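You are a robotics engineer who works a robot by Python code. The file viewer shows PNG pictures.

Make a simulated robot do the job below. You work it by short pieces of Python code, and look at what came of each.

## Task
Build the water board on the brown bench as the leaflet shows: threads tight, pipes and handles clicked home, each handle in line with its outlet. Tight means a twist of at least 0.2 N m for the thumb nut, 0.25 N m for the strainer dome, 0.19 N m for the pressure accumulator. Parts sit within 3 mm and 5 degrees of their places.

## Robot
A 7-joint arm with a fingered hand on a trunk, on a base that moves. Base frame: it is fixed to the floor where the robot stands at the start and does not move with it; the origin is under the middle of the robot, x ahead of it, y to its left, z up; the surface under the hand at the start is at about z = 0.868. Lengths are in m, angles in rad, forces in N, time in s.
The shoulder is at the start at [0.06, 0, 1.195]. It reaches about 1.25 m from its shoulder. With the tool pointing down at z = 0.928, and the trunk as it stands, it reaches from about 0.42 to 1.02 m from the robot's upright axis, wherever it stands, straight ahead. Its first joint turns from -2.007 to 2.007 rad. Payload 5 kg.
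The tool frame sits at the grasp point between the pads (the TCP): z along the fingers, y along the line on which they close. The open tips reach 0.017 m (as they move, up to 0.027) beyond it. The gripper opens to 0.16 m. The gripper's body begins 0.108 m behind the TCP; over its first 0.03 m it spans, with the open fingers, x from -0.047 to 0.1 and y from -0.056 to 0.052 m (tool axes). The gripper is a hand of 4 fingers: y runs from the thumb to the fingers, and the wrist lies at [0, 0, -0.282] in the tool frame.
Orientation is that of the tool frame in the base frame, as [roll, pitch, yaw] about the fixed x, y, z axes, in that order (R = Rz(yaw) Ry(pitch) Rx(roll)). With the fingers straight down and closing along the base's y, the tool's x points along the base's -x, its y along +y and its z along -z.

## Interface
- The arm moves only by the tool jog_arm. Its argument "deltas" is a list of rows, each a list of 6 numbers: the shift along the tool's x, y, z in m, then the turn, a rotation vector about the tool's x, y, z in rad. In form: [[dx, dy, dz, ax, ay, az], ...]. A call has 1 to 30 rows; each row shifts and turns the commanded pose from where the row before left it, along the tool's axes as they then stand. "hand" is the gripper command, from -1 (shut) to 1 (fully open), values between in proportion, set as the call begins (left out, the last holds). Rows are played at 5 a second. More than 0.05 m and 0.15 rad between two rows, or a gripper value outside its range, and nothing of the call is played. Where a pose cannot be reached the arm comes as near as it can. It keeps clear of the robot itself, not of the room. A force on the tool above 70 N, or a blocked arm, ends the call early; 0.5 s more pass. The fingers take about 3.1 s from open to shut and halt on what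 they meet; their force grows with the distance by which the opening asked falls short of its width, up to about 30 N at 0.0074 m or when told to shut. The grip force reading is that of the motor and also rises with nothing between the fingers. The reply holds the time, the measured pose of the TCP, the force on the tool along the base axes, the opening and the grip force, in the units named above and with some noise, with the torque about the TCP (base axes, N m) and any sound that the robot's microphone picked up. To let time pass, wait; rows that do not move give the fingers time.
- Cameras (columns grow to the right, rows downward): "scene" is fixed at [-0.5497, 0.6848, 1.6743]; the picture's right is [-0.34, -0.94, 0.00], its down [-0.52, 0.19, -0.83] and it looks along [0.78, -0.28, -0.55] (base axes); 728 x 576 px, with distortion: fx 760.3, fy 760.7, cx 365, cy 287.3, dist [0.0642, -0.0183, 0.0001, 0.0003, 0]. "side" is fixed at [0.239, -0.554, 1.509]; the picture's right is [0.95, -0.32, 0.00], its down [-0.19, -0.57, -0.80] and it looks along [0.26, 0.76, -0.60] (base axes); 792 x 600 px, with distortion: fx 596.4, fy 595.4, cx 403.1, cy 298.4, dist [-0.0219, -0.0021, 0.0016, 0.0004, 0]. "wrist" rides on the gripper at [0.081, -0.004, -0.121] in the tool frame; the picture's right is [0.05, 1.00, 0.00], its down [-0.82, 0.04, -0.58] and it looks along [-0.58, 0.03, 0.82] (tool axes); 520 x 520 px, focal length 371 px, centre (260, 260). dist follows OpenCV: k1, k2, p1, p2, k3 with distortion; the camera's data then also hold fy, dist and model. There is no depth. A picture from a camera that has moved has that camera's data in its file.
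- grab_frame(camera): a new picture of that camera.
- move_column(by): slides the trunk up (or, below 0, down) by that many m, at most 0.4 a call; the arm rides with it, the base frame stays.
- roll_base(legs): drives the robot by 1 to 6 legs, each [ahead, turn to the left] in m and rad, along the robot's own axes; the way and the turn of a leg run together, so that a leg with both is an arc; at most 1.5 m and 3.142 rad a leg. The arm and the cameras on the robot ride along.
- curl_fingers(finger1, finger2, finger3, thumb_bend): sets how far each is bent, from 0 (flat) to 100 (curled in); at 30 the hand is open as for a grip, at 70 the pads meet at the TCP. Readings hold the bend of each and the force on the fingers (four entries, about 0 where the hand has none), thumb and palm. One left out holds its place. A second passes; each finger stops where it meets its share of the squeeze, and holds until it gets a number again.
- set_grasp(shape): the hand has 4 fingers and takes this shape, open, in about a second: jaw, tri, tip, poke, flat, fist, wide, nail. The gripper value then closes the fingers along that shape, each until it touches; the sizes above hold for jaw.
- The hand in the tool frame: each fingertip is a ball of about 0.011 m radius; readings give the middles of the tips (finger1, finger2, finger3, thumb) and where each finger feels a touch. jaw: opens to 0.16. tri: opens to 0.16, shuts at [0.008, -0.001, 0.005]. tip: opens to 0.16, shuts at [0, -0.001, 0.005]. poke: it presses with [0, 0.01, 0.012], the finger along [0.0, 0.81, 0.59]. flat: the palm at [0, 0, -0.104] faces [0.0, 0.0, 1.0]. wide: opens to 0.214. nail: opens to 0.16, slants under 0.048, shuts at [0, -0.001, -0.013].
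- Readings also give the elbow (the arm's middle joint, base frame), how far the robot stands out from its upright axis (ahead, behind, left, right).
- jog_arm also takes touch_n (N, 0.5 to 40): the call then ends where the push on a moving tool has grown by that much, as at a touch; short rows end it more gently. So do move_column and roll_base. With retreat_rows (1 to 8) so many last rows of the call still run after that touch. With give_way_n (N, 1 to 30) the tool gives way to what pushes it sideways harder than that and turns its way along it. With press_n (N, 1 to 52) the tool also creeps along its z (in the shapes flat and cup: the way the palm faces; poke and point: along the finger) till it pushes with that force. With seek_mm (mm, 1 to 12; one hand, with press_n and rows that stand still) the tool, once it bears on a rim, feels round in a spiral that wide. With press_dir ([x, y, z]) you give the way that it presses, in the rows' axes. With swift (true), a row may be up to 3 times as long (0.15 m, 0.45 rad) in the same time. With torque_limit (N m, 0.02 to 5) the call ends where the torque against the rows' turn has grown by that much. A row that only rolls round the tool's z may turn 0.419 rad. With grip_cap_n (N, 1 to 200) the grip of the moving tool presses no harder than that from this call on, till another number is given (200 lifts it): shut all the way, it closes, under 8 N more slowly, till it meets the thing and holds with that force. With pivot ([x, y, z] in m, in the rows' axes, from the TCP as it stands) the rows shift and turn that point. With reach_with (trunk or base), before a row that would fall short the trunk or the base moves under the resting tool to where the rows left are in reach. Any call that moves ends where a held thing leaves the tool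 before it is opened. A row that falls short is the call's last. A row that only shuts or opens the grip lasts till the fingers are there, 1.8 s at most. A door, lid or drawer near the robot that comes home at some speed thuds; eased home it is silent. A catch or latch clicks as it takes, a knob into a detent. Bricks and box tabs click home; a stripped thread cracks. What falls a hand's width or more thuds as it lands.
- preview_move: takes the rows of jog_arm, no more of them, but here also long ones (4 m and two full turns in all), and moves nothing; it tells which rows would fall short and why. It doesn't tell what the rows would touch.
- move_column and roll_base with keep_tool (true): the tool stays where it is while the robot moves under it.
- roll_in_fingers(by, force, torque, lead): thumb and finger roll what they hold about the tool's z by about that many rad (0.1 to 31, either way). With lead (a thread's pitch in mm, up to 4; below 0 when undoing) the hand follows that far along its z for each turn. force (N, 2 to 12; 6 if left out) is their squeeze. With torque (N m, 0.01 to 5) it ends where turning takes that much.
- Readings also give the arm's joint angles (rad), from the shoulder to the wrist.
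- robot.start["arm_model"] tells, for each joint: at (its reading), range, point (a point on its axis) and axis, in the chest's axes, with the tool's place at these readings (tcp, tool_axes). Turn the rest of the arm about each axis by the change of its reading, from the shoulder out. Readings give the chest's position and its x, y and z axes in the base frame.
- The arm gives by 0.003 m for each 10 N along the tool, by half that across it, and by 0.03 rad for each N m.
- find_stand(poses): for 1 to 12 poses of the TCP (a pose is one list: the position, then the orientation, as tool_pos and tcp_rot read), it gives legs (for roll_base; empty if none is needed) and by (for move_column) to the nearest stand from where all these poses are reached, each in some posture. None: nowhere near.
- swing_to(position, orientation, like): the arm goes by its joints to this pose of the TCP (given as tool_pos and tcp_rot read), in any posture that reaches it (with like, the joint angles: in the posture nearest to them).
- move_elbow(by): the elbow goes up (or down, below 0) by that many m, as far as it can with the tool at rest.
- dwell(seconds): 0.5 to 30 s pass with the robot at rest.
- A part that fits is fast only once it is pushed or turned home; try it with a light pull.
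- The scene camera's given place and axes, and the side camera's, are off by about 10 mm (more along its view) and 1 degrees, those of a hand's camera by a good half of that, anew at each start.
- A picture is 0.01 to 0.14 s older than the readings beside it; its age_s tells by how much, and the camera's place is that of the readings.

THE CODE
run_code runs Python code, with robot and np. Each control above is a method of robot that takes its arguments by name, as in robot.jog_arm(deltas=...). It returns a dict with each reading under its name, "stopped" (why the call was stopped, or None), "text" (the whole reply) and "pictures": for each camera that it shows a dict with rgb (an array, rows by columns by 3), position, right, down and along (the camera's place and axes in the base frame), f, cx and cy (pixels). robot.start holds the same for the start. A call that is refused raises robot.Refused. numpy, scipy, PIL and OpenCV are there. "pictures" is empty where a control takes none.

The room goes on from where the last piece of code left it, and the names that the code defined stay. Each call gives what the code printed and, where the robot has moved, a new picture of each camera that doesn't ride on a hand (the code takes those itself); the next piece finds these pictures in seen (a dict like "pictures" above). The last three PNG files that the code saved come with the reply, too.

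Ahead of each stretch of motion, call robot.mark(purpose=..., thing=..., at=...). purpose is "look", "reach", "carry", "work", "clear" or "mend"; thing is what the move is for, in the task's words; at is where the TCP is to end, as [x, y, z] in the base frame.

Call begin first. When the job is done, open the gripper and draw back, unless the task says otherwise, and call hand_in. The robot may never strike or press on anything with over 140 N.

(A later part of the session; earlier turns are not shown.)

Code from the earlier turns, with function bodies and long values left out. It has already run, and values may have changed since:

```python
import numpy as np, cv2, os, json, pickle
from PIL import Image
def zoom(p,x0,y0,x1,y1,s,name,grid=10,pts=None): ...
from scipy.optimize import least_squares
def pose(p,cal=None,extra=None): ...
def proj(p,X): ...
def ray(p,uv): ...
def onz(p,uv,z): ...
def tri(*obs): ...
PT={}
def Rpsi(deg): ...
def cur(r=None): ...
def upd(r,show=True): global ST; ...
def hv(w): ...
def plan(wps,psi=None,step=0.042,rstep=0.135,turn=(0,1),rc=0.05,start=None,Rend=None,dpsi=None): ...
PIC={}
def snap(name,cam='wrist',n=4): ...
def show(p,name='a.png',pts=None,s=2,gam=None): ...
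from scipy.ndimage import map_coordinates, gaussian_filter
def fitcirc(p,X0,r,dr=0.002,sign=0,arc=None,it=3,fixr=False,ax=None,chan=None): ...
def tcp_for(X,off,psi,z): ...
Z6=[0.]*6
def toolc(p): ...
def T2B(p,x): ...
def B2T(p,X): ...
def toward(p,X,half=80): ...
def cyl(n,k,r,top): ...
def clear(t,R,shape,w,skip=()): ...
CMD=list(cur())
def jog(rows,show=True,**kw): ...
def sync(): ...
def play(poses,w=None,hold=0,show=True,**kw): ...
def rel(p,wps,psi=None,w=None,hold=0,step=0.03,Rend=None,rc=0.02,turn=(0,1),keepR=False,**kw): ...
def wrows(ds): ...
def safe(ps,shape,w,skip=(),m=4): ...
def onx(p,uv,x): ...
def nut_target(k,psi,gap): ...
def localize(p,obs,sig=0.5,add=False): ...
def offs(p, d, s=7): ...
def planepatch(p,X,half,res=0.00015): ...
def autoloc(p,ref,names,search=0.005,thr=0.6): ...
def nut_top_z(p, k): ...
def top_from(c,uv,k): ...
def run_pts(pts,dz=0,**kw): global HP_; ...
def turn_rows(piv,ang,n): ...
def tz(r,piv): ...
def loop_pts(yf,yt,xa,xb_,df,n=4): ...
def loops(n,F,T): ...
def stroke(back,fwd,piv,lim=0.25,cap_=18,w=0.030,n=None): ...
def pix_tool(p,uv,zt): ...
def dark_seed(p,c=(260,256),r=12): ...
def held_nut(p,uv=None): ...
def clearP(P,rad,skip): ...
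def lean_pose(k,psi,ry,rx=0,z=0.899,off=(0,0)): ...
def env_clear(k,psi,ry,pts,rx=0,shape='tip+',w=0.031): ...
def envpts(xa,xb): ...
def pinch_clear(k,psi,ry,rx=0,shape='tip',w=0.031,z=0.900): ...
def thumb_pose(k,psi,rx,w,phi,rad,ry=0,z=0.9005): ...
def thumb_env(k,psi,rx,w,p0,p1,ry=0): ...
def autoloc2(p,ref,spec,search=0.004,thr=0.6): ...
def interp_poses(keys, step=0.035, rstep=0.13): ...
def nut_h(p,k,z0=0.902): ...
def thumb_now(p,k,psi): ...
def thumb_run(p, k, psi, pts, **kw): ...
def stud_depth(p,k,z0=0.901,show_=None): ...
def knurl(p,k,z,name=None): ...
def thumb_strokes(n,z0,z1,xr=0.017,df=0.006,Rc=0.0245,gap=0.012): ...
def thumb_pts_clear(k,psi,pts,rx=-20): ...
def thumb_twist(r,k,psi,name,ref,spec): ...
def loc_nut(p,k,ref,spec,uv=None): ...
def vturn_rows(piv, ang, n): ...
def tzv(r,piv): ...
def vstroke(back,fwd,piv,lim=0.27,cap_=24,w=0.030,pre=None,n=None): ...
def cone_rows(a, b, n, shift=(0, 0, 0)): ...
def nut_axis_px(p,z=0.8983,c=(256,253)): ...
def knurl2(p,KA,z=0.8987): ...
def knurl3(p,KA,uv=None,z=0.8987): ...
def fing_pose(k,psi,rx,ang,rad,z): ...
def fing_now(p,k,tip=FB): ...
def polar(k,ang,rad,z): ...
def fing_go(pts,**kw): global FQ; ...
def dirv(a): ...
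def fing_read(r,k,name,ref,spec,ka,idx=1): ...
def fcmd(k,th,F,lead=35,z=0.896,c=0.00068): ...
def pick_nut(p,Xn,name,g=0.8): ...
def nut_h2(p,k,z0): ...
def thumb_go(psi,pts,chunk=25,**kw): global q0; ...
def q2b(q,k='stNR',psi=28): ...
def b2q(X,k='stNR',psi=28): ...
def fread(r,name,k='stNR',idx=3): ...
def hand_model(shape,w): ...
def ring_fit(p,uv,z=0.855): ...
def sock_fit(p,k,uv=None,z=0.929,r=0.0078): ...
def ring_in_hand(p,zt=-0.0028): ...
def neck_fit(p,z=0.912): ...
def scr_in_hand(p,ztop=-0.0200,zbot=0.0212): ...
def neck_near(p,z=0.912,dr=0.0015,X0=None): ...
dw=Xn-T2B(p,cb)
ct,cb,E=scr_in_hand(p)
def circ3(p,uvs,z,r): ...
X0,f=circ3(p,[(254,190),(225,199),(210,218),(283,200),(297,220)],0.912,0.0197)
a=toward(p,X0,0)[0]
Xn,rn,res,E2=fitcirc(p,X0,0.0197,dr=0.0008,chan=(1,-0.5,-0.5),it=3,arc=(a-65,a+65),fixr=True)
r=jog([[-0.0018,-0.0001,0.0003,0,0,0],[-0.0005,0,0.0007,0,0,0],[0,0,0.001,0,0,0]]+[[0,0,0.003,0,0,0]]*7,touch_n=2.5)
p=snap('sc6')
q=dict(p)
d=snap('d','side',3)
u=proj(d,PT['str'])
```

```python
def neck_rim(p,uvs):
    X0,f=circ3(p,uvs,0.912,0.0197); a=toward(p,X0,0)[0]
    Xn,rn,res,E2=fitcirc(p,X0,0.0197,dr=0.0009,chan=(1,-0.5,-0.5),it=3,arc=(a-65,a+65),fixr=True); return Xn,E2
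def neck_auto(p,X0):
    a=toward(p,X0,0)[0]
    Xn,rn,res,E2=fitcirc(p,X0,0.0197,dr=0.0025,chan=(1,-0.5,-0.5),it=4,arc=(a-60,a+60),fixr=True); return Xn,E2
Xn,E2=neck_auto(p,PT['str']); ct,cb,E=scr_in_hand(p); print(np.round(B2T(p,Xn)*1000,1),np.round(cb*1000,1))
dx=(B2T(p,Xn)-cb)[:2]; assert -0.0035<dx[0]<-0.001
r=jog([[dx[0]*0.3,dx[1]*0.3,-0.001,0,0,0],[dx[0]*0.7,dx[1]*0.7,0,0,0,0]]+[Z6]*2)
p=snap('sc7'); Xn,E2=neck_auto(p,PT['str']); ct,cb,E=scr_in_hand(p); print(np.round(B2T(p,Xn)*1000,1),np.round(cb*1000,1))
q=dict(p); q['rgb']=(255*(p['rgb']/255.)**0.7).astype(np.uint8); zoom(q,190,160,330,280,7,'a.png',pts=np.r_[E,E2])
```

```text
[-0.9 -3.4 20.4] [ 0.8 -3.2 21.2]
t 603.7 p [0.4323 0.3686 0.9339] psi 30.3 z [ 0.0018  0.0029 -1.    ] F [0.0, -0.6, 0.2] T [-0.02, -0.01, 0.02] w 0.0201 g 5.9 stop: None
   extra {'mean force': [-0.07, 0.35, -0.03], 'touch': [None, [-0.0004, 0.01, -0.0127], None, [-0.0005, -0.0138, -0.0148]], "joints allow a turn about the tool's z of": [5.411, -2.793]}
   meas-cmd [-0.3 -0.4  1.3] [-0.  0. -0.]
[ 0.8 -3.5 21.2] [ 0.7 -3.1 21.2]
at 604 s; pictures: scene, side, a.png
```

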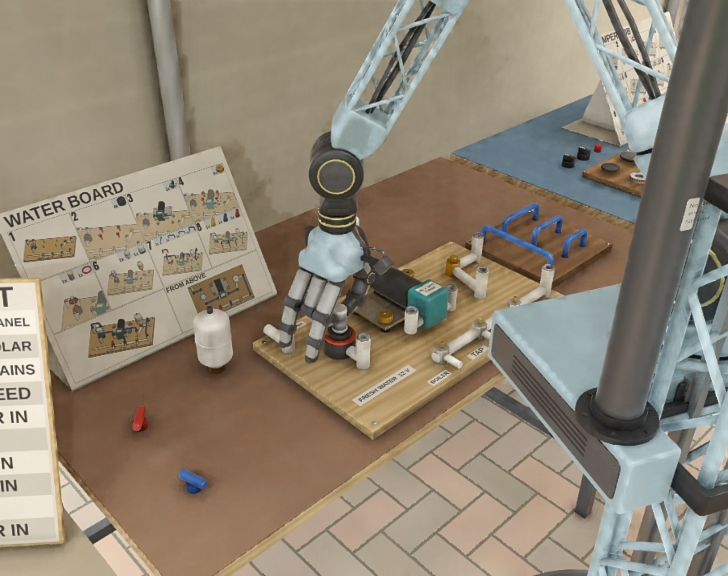

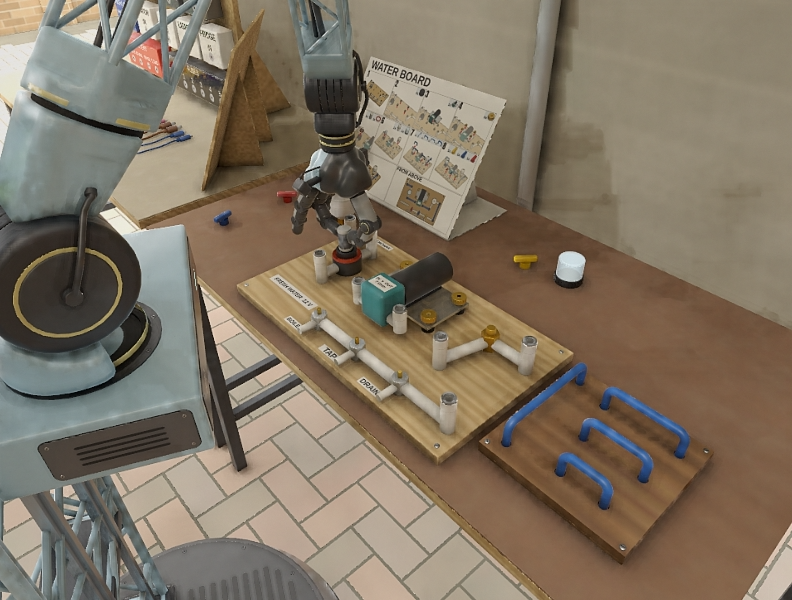

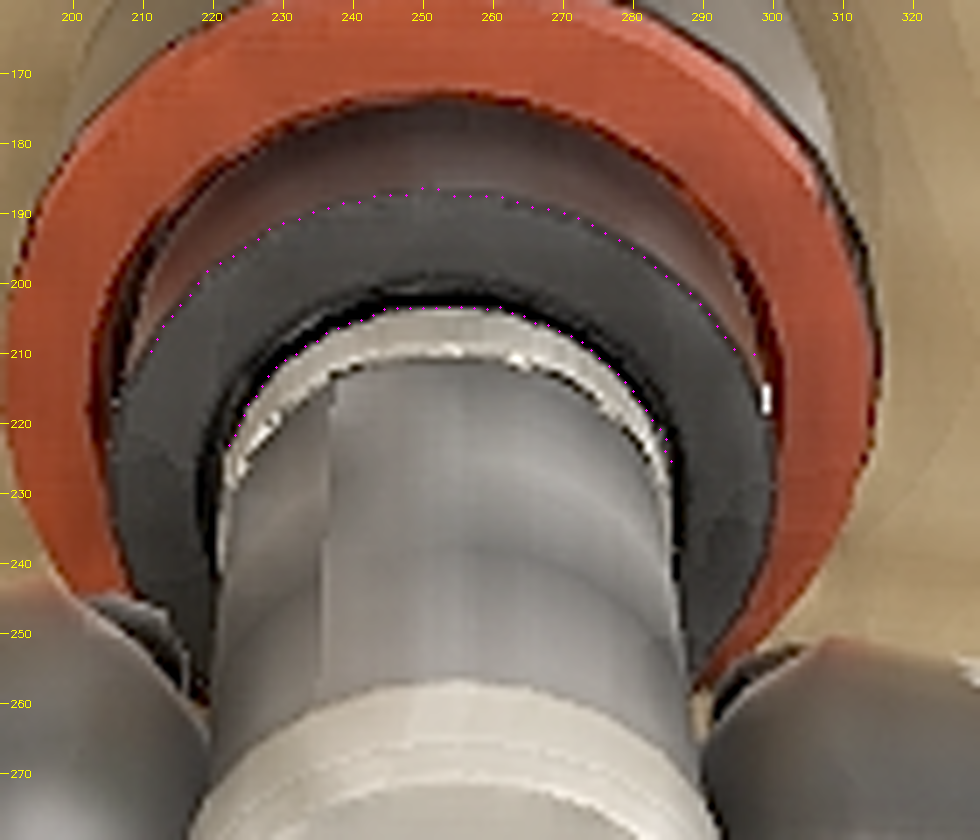

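```python
r=jog([[0,-0.0002,0.002,0,0,0]]+[[0,0.0001,0.003,0,0,0]]*7,touch_n=3)
print(r['fingertips'],r.get('touch'),r['finger forces'])
p=snap('sc8'); 
q=dict(p); q['rgb']=(255*(p['rgb']/255.)**0.7).astype(np.uint8); zoom(q,170,150,350,345,5,'a.png')
d=snap('d','side',3); u=proj(d,PT['str']); zoom(d,u[0]-50,u[1]-45,u[0]+50,u[1]+35,8,'b.png')
# bore depth from an earlier picture: far edge of the floor
q2=PIC['r7']; X0=onz(q2,(257,277),0.912); Xb,rb,res,E=fitcirc(q2,X0,0.0197,dr=0.0015,sign=0,it=3)
a=toward(q2,Xb,0)[0]; C,dv=ray(q2,(257,287.5)); far=Xb+0.0135*dirv(a+180); s=((far[:2]-C[:2])@dv[:2])/(dv[:2]@dv[:2]); print('floor z',(C+dv*s)[2])
```

```text
t 605.6 p [0.4318 0.37   0.9187] psi 30.3 z [ 0.0018  0.0029 -1.    ] F [0.3, -0.2, 0.4] T [-0.01, 0.01, 0.0] w 0.0205 g 5.7 stop: stopped in row 7: the force on the tool changed by as much as was asked; the commanded pose now lies on the row's line, as far along as the tool got
   extra {'touch': [None, [-0.0002, 0.01, -0.0128], None, [-0.0003, -0.0141, -0.0146]], "joints allow a turn about the tool's z of": [5.411, -2.793], 'stopped in row 7': "the force on the tool changed by as much as was asked; the commanded pose now lies on the row's line, as far along as the tool got"}
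   meas-cmd [-0.5  0.6  8.8] [-0.  0. -0.]
[[0.0302, 0.0968, 0.0038], [0.0003, 0.0193, -0.0134], [-0.0299, 0.0956, 0.0042], [0.0001, -0.0254, -0.0147]] [None, [-0.0002, 0.01, -0.0128], None, [-0.0003, -0.0141, -0.0146]] [0.0, 5.3, 0.0, 0.0, 5.5, 0.0]
floor z 0.8986461086412658
at 606 s; pictures: scene, side, a.png, b.png
```

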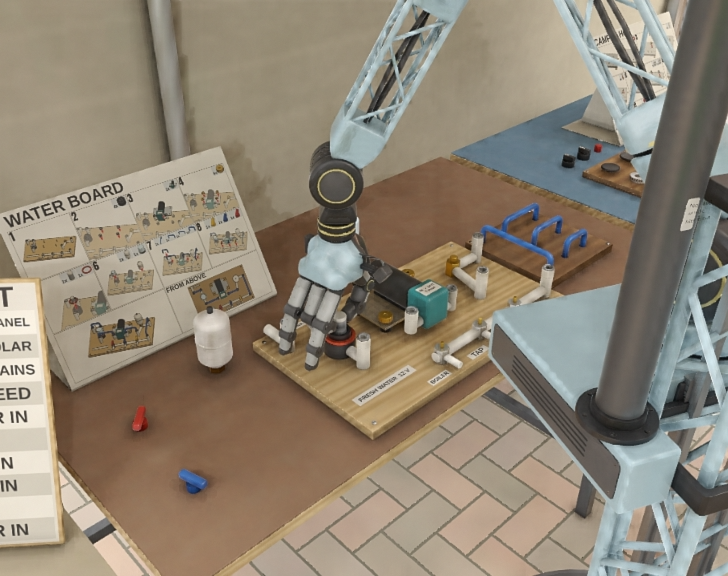

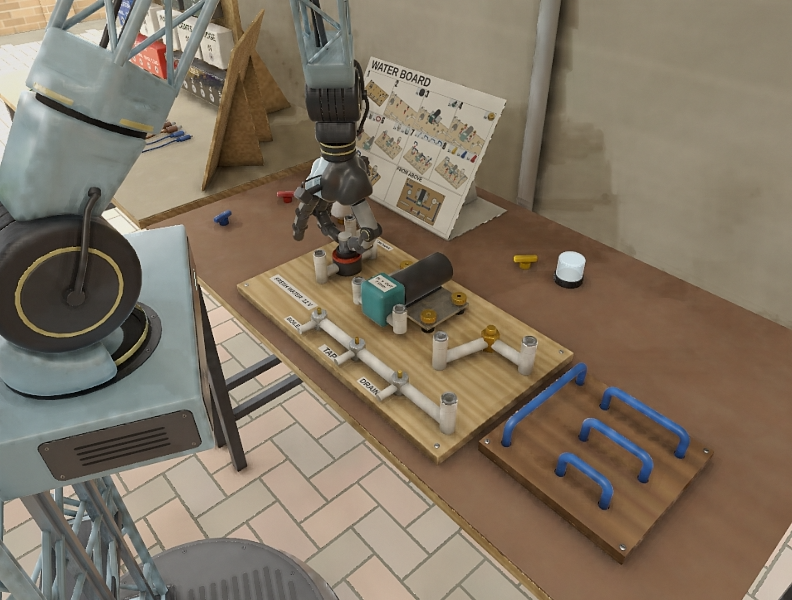

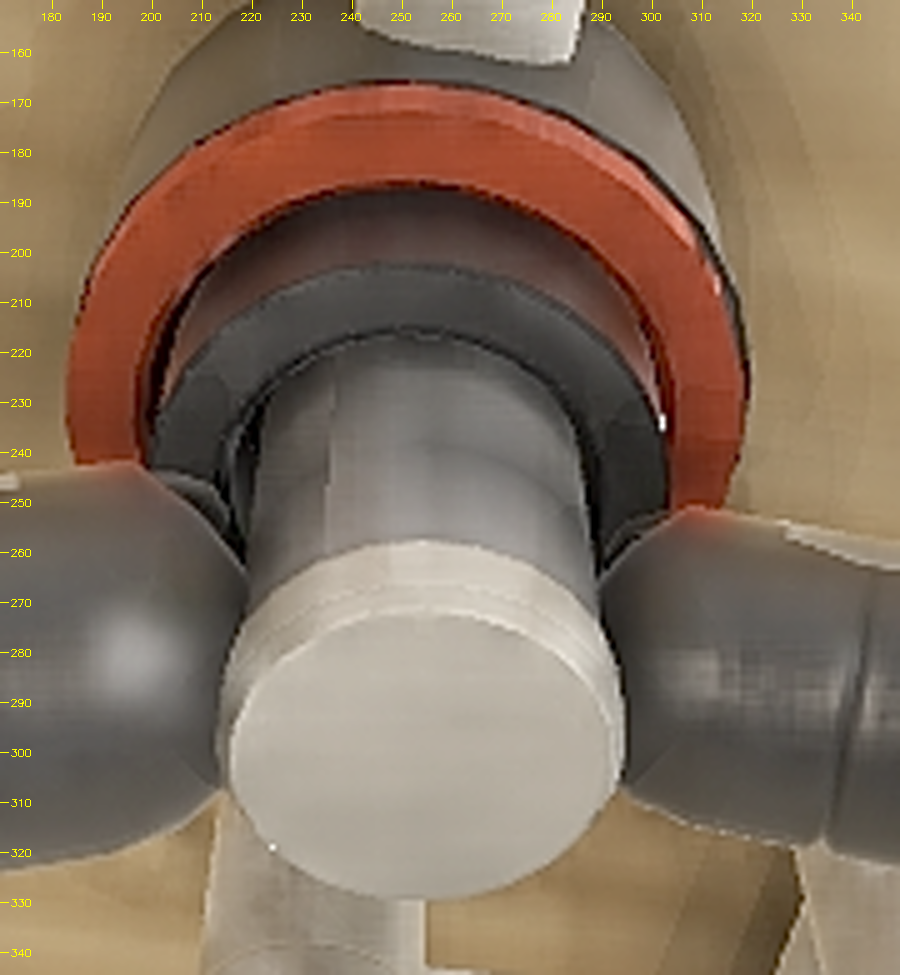

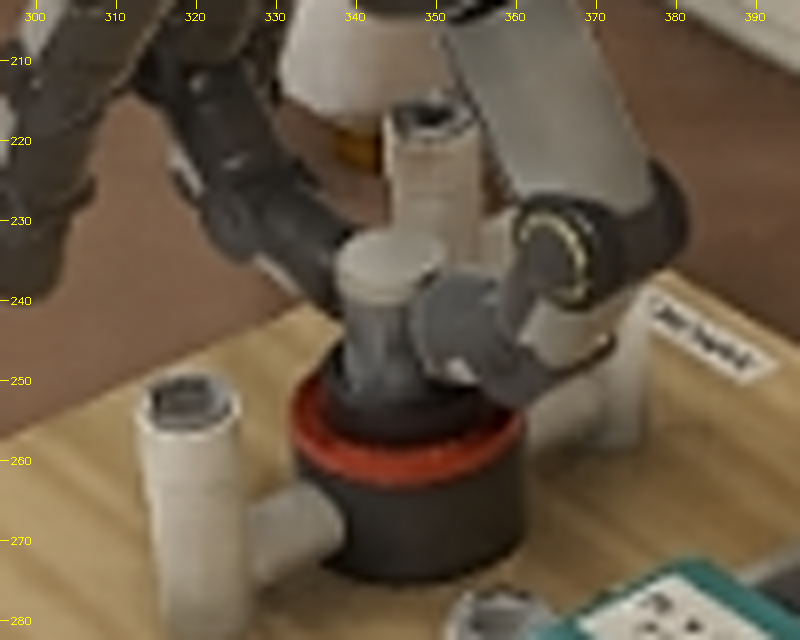

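```python
def views_of(X,maxd=0.4,marg=30):
    out=[]
    for k,p in PIC.items():
        if p['cam']!='wrist': continue
        C,R=pose(p)
        if (X-C)@R[:,2]>0.05:
            uv=proj(p,X)
            if marg<uv[0]<520-marg and marg<uv[1]<520-marg and np.linalg.norm(X-C)<maxd: out.append((k,tuple(np.round(uv).astype(int).tolist()),round(float(np.linalg.norm(X-C)),3)))
    return out
A=np.r_[PT['acc'][:2],0.89]
print(views_of(A)); print(views_of(PT['tee'])); print(views_of(PT['dome']-[0,0,0.025]))
s=PIC['s5']; d=PIC['d5']
def crop(p,X,hw,hh,s_,gam=None):
    u=proj(p,X); img=p['rgb'] if gam is None else (255*(p['rgb']/255.)**gam).astype(np.uint8)
    im=zoom(img,u[0]-hw,u[1]-hh,u[0]+hw,u[1]+hh,s_,None); z=np.zeros((2*hh*s_,2*hw*s_,3),np.uint8); im=im[:z.shape[0],:z.shape[1]]; z[:im.shape[0],:im.shape[1]]=im; return z
Image.fromarray(np.hstack([crop(s,A+[0,0,0.02],30,45,8),crop(d,A+[0,0,0.02],30,45,8),crop(d,PT['tee'],30,45,8)])).save('a.png')
```

```text
[('r5', (485, 407), 0.307), ('r8', (471, 384), 0.319), ('sc4', (465, 394), 0.321), ('sc5', (466, 397), 0.316), ('sc6', (470, 400), 0.313), ('sc7', (469, 397), 0.312), ('sc8', (481, 418), 0.305)]
[('s2a', (141, 381), 0.221), ('s2b', (140, 386), 0.216), ('s2c', (117, 441), 0.2), ('f3d', (426, 472), 0.33), ('n4d', (189, 365), 0.23), ('n4e', (182, 403), 0.217), ('n4f', (181, 416), 0.212), ('n4g', (191, 313), 0.168), ('n4h', (181, 418), 0.21), ('n4i', (180, 421), 0.209), ('n4j', (244, 406), 0.218), ('n4k', (202, 397), 0.22), ('n4l', (200, 424), 0.21), ('n4m', (216, 428), 0.21), ('n4n', (184, 423), 0.213), ('n4o', (196, 425), 0.211), ('n4p', (287, 427), 0.212), ('n4q', (198, 422), 0.21), ('n4r', (204, 425), 0.21), ('n4s', (206, 423), 0.21), ('n4t', (202, 424), 0.21), ('n4u', (200, 425), 0.211), ('n4v', (295, 428), 0.212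), ('n4w', (188, 422), 0.21), ('n4x', (190, 422), 0.21), ('n4y', (297, 425), 0.213), ('n3d', (104, 485), 0.329)]
[('s1a', (344, 478), 0.358), ('s1b', (343, 488), 0.355), ('s1d', (307, 401), 0.367), ('f3a', (195, 480), 0.281), ('n3a', (317, 411), 0.251), ('n3b', (330, 454), 0.237), ('n3c', (329, 456), 0.238), ('r1', (126, 410), 0.255), ('r2', (73, 461), 0.244), ('r3', (64, 483), 0.24), ('r4', (80, 451), 0.247)]
at 606 s; pictures: a.png
```

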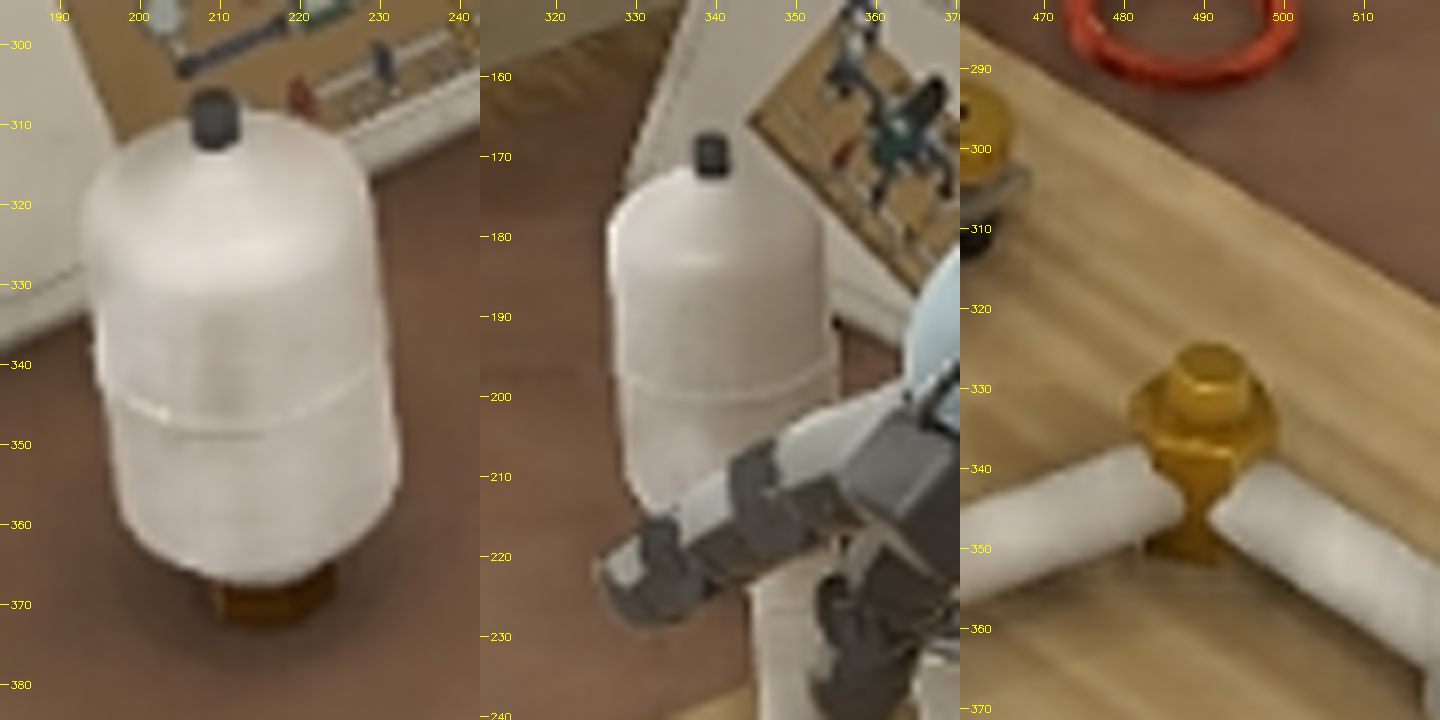

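```python
Image.fromarray(np.hstack([crop(PIC['n4g'],PT['tee']-[0,0,0.01],60,70,4),crop(PIC['n4d'],PT['tee']-[0,0,0.01],48,56,5),crop(PIC['n4p'],PT['tee']-[0,0,0.01],48,56,5)])).save('a.png')
Image.fromarray(np.hstack([crop(PIC['r1'],PT['dome']-[0,0,0.025],72,84,5),crop(PIC['n3a'],PT['dome']-[0,0,0.025],72,84,5)])).save('b.png')
print(views_of(A+[0,0,0.03],0.5,5))
Image.fromarray(np.hstack([zoom(PIC[k],0,0,520,520,1,None,grid=0) for k in ('n1a','n1c','r8')])).save('c.png')
```

```text
[('n1a', (413, 20), 0.099), ('r5', (510, 451), 0.294), ('r8', (493, 423), 0.304), ('sc4', (487, 433), 0.307), ('sc5', (488, 438), 0.302), ('sc6', (493, 442), 0.3), ('sc7', (492, 439), 0.298), ('sc8', (506, 465), 0.292)]
at 606 s; pictures: a.png, b.png, c.png
```

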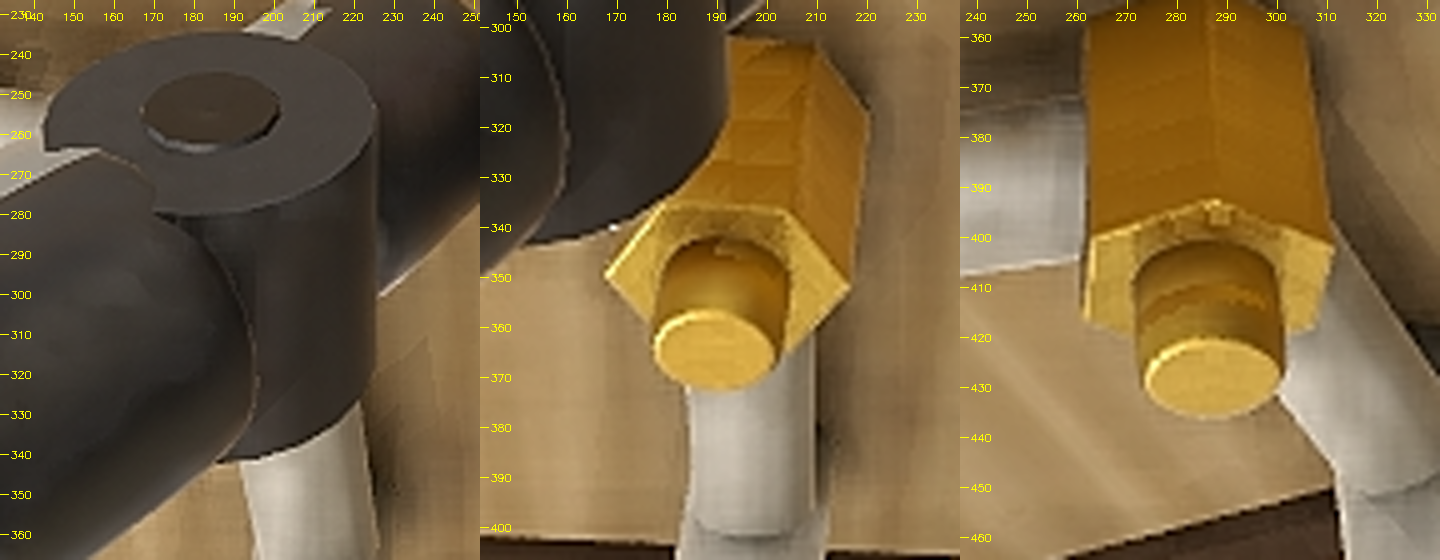

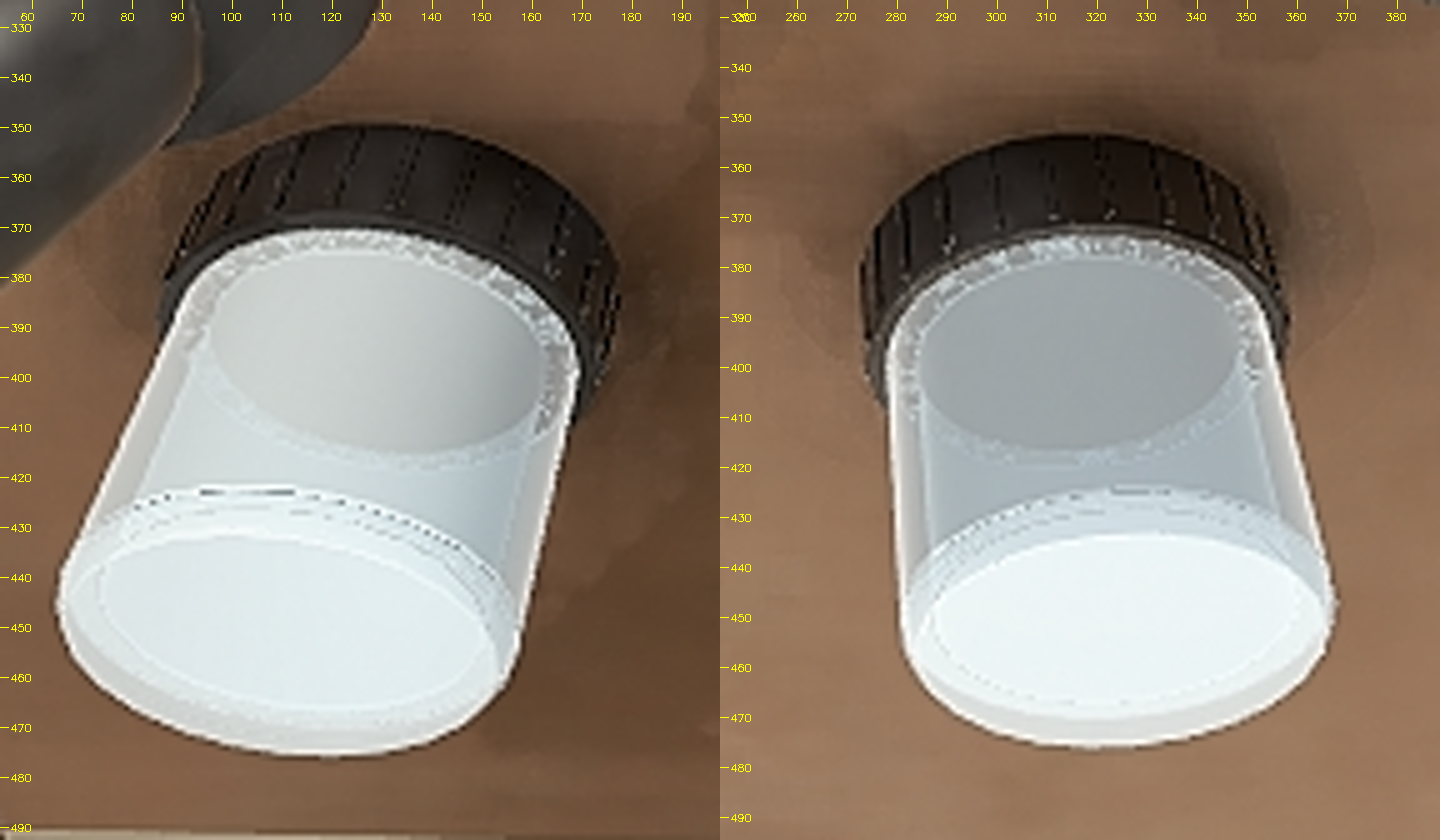

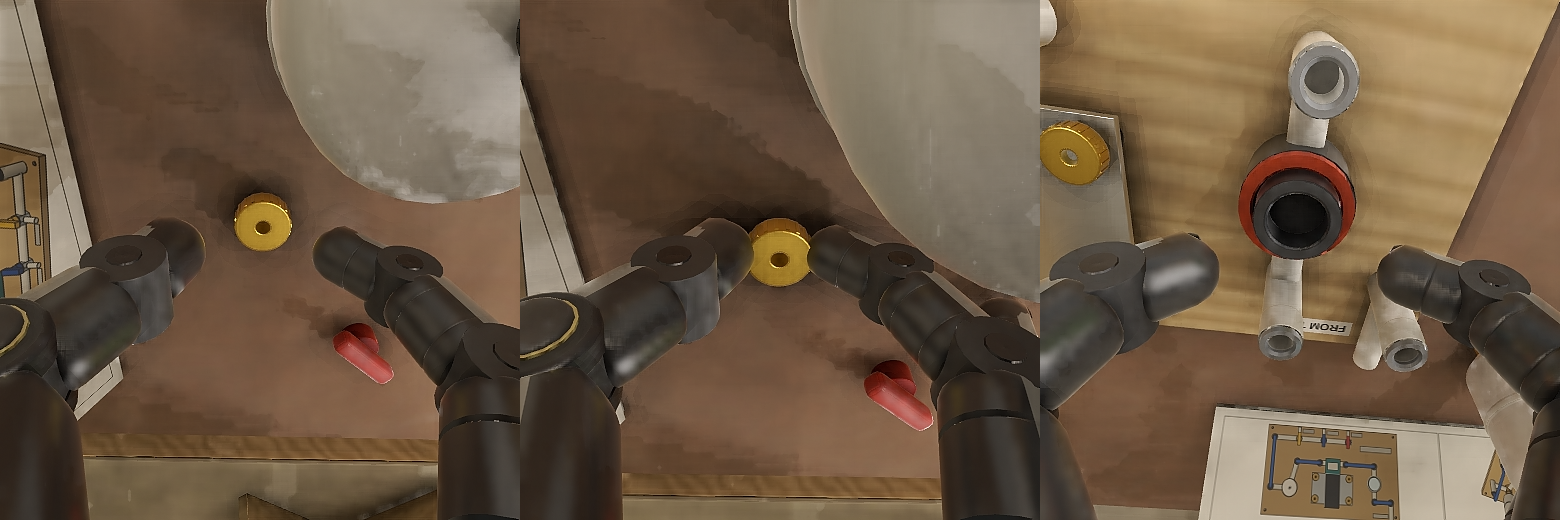

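```python
robot.mark(purpose='clear',thing='strainer screen',at=[0.436,0.385,0.985])
sync(); t0=CMD[0].copy()
r=jog(wrows([(0,0,0),(0,0,0),(0,0,0.004),(0,0,0.014),(0.002,0.005,0.028),(0.003,0.012,0.022)]),hand=hv(0.040))
cyl('screen','str',13,941)
p=snap('sc9'); zoom(p,160,100,355,300,4,'b.png')
print(clear(*cur(),'jaw',0.16),clear(*cur(),'tip+',0.16))
PSI=40
print(clear(np.r_[PT['acc'][:2],0.938],Rpsi(PSI),'jaw',0.075,('acc','accv')))
tg=np.r_[PT['acc'][:2],1.003]
ps=plan([(0.45,0.47,1.01),tg],PSI,start=tuple(CMD),step=0.04)
safe(ps,'jaw',0.1,m=4)
robot.mark(purpose='reach',thing='pressure accumulator',at=[float(tg[0]),float(tg[1]),0.94])
upd(robot.set_grasp(shape='jaw'))
r=play(ps,w=0.078,hold=2)
print(r['fingertips'])
p=snap('ac1'); show(p,'a.png')
```

```text
t 608.5 p [0.4388 0.3856 0.9859] psi 30.6 z [ 0.0035  0.0039 -1.    ] F [-0.4, -1.0, -0.2] T [0.0, 0.01, -0.02] w 0.039 g 0.0 stop: None
   extra {"joints allow a turn about the tool's z of": [5.236, -2.618]}
   meas-cmd [ 2.  -1.4 -0.8] [-0.    -0.002 -0.004]
(54.6, 'sTank') (64.6, 'acc')
(59.9, 'board')
clearance (22.3, 'accv')
t 609.5 p [0.4391 0.3855 0.9862] psi 30.3 z [ 0.0018  0.0029 -1.    ] F [0.0, -0.4, 0.2] T [0.04, 0.0, -0.02] w 0.1582 g 0.0 stop: None
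t 611.5 p [0.4788 0.5723 1.0026] psi 39.5 z [-0.0043  0.0037 -1.    ] F [0.3, 0.4, -0.2] T [0.01, 0.01, -0.03] w 0.082 g 1.7 stop: None
   extra {'mean force': [0.05, 0.44, -0.35], "joints allow a turn about the tool's z of": [5.061, -2.443]}
   meas-cmd [ 2.9 -0.7 -0.4] [-0.0056  0.001   0.0095]
   err mm [ 2.9 -0.7 -0.4] rows 6
[[0.031, 0.0491, 0.0077], [0.0005, 0.0487, 0.0064], [-0.0302, 0.0502, 0.0074], [0.0003, -0.0548, 0.0046]]
at 612 s; pictures: scene, side, b.png, a.png
```

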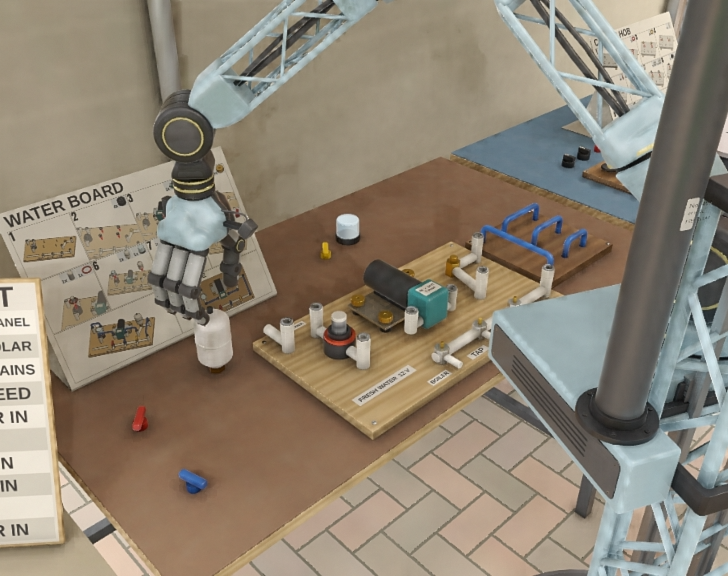

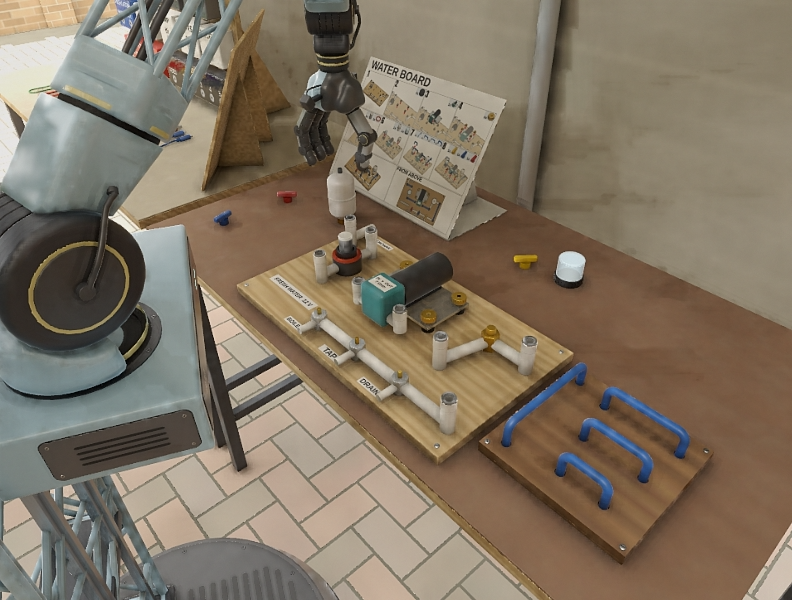

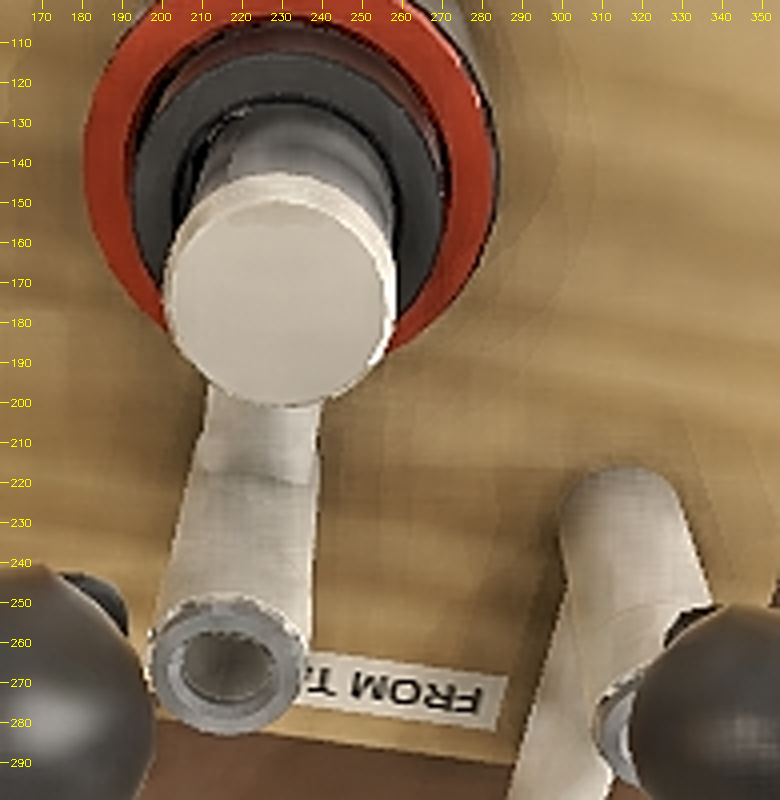

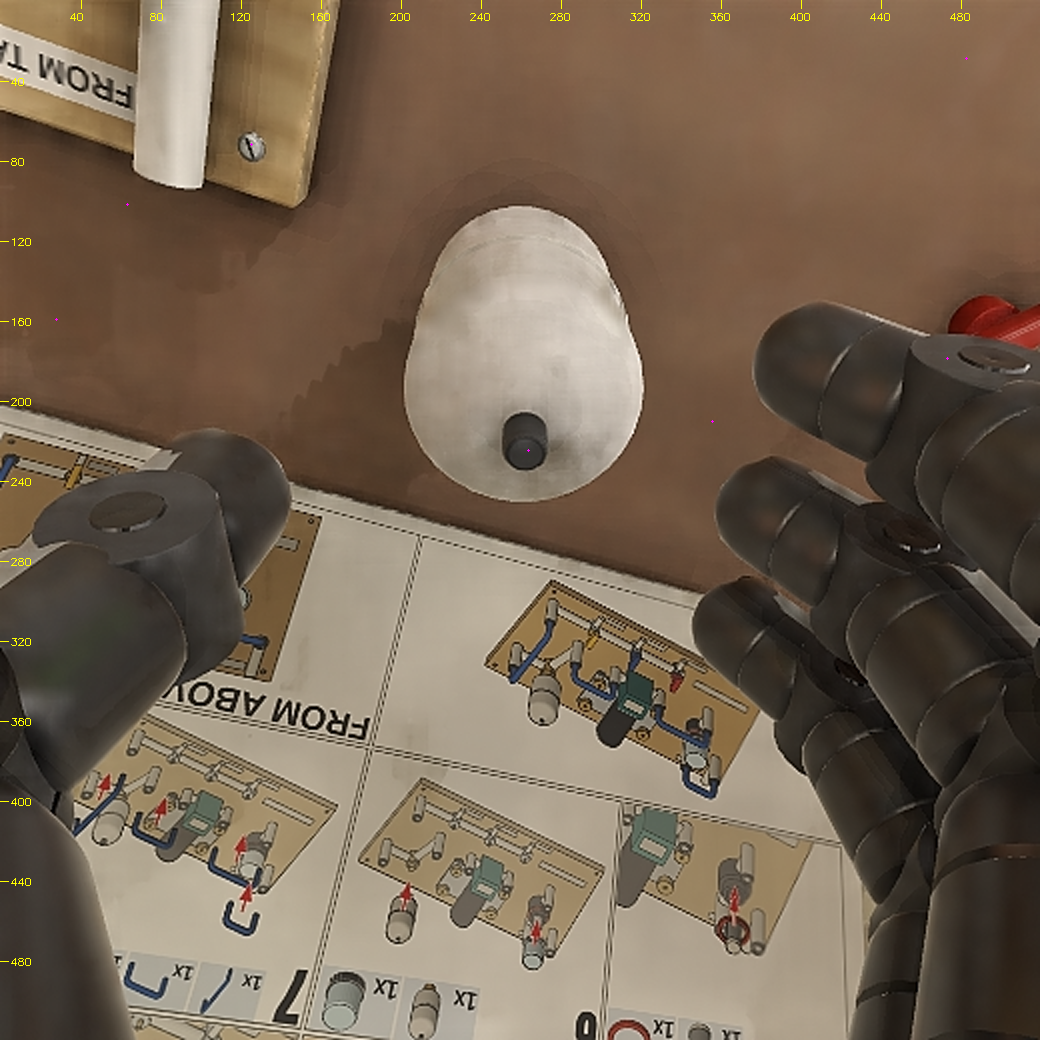

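```python
p=PIC['ac1']
im=zoom(p,230,280,390,410,6,None,grid=0); Image.fromarray(im[::-1,::-1]).save('b.png')
Xv,rv,res,E=fitcirc(p,onz(p,(262.5,225),0.9760),0.0045,dr=0.0012,sign=1,it=3,arc=(40-110,40+110)); print('valve',np.round(Xv,4),rv,res)
print(np.round(tri((p,proj(p,Xv)),(PIC['s5'],(209.4,307.8)),(PIC['d5'],(339.4,168.6))),4))
# outline of the body
def outline(p,c,angs,r0,r1,sign=-1):
    img=gaussian_filter(p['rgb'].astype(np.float32)[...,2],0.7); out=[]
    for a in np.radians(angs):
        rr=np.arange(r0,r1,0.25); x=c[0]+rr*np.cos(a); y=c[1]+rr*np.sin(a)
        v=map_coordinates(img,[y,x],order=1); g=sign*np.gradient(gaussian_filter(v,2)); j=g.argmax(); out.append((x[j],y[j]))
    return np.array(out)
O=outline(p,(262,180),np.arange(0,360,4),50,85)
def prof_dist(C,D,A,n,prof):
    # least signed distance of rays to a body of revolution (axis point A, direction n, profile [(h,r)])
    hs=np.concatenate([np.linspace(a[0],b[0],8) for a,b in zip(prof[:-1],prof[1:])]); rs=np.concatenate([np.linspace(a[1],b[1],8) for a,b in zip(prof[:-1],prof[1:])])
    s=((A+hs[:,None]*n-C)@n)[None,:]/(D@n)[:,None]; P=C+s[...,None]*D[:,None,:]-(A+hs[:,None]*n)[None]
    return (np.linalg.norm(P,axis=-1)-rs).min(1)
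C=pose(p)[0]; D=np.array([ray(p,uv)[1] for uv in O])
def f(x):
    return prof_dist(C,D,np.r_[x[0],x[1],0],np.array([0,0,1.]),[(x[3],x[2]),(x[4],x[2]),(x[4]+0.006,x[2]-x[5])])*1000
x0=[Xv[0],Xv[1],0.029,0.877,0.95,0.004]
s=least_squares(lambda x:np.r_[f(x),(x[:2]-Xv[:2])*1000*3],x0,x_scale=0.001,loss='cauchy',f_scale=0.3); print(np.round(s.x,4),np.median(np.abs(s.fun)))
zoom(p,190,90,335,260,6,'a.png',pts=np.r_[O,E])
Xa=np.r_[s.x[:2],0.94]; print(np.round(B2T(p,Xa),4))
for q in (PIC['s5'],PIC['d5']):
    print([ (z,np.round(proj(q,np.r_[Xv[:2],z]-0.029*np.r_[(Xv[:2]-pose(q)[0][:2])/np.linalg.norm(Xv[:2]-pose(q)[0][:2]),0]),1).tolist()) for z in (0.87,0.88,0.91,0.92,0.95,0.96)])
```

```text
valve [0.4768 0.5731 0.976 ] 0.0044720914263344505 6.46654952656243e-05
[0.4764 0.573  0.9756]
[0.4768 0.5731 0.0289 0.88   0.9506 0.004 ] 0.19294279190290414
[0.0013 0.0005 0.0612]
[(0.87, [216.9, 369.3]), (0.88, [216.3, 364.6]), (0.91, [214.5, 350.3]), (0.92, [213.9, 345.4]), (0.95, [212.1, 330.6]), (0.96, [211.4, 325.6])]
[(0.87, [343.6, 219.5]), (0.88, [343.3, 215.5]), (0.91, [342.4, 203.0]), (0.92, [342.0, 198.8]), (0.95, [341.1, 185.9]), (0.96, [340.7, 181.5])]
at 612 s; pictures: b.png, a.png
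```

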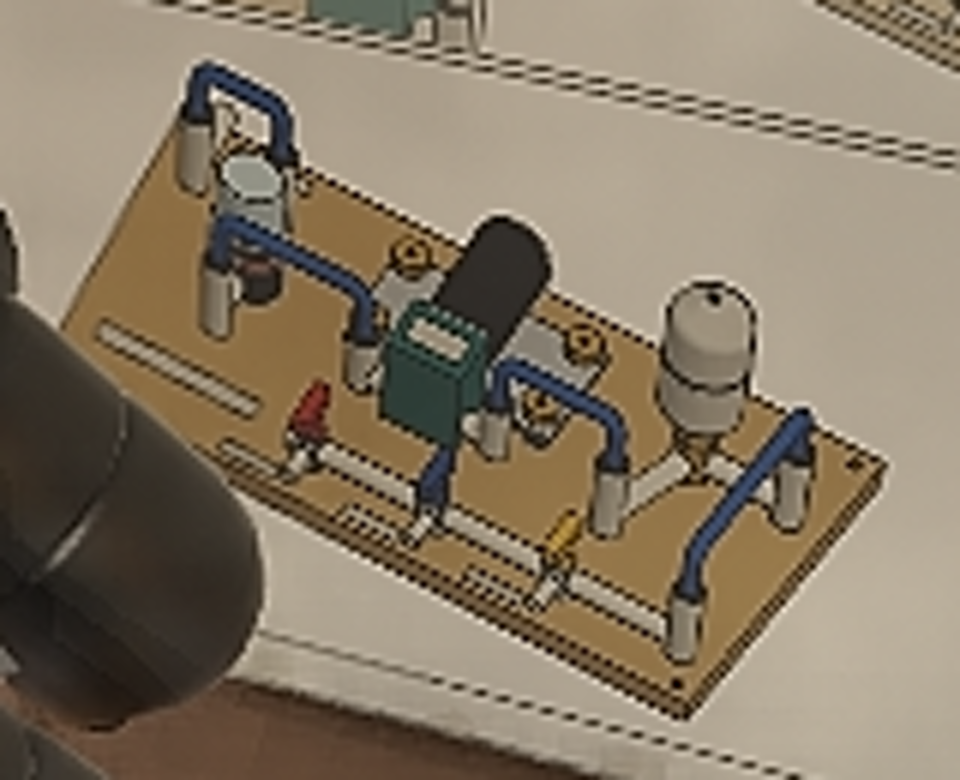

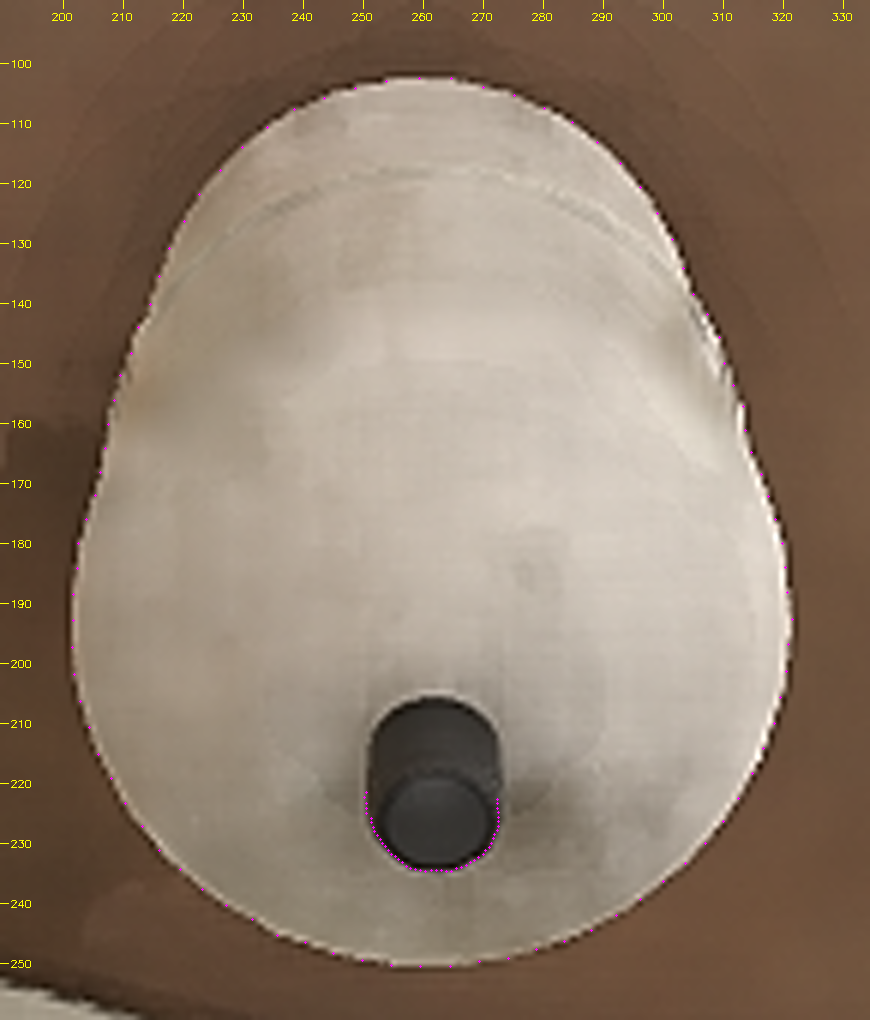

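```python
PT['acc']=np.array([0.4768,0.5731,0.976])
tg=tcp_for(PT['acc'],(0,-0.001),PSI,0.938)
r=rel(p,[tg+[0,0,0.03],tg],psi=PSI,w=0.072,hold=2,step=0.025)
print(r['fingertips'],r.get('touch'))
p=snap('ac2')
def acc_fit(p,x0=None,zb=None,show_=None):
    # pose of the accumulator in the tool frame: valve top (x,y,z) and lean; heights below the valve top: 0.0254 .. 0.096
    t,R=toolc(p); ax=(R[:,0],R[:,1])
    Xv,rv,res,E=fitcirc(p,T2B(p,x0),0.00447,dr=0.002,sign=1,it=4,arc=(80,280),fixr=True,ax=ax)
    Xl,rl,res2,E2=fitcirc(p,T2B(p,np.array(x0)+[0,0,0.096]),0.0289,dr=0.002,sign=0,it=4,arc=(-60,60),fixr=True,ax=ax)
    Xu,ru,res3,E3=fitcirc(p,T2B(p,np.array(x0)+[0,0,0.0235]),0.0283,dr=0.003,sign=0,it=4,arc=(130,230),fixr=True,ax=ax)
    return B2T(p,Xv),B2T(p,Xl),B2T(p,Xu),np.r_[E,E2,E3]
zv=B2T(p,PT['acc'])[2]
cv,cl,cu,E=acc_fit(p,[0,-0.001,zv]); print(np.round(cv*1000,1),np.round(cl*1000,1),np.round(cu*1000,1))
show(p,'a.png',pts=E)
```

```text
t 613.0 p [0.4742 0.5726 0.9377] psi 39.9 z [ 0.0023 -0.0028 -1.    ] F [0.1, 0.3, -0.1] T [-0.01, -0.03, 0.01] w 0.0712 g 0.1 stop: None
   extra {'mean force': [0.55, 0.24, -0.36], "joints allow a turn about the tool's z of": [5.061, -2.443]}
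   meas-cmd [-0.3 -0.5 -1.3] [0.0019 0.0007 0.0058]
   err mm [-2.  -1.3 -0.3]
[[0.0296, 0.0461, 0.0068], [-0.0001, 0.0467, 0.0059], [-0.0302, 0.046, 0.0064], [-0.0002, -0.0485, 0.0038]] None
[ -2.4  -1.4 -37.8] [-0.7 -1.1 58.2] [ -2.3  -1.  -14.3]
at 613 s; pictures: scene, side, a.png
```

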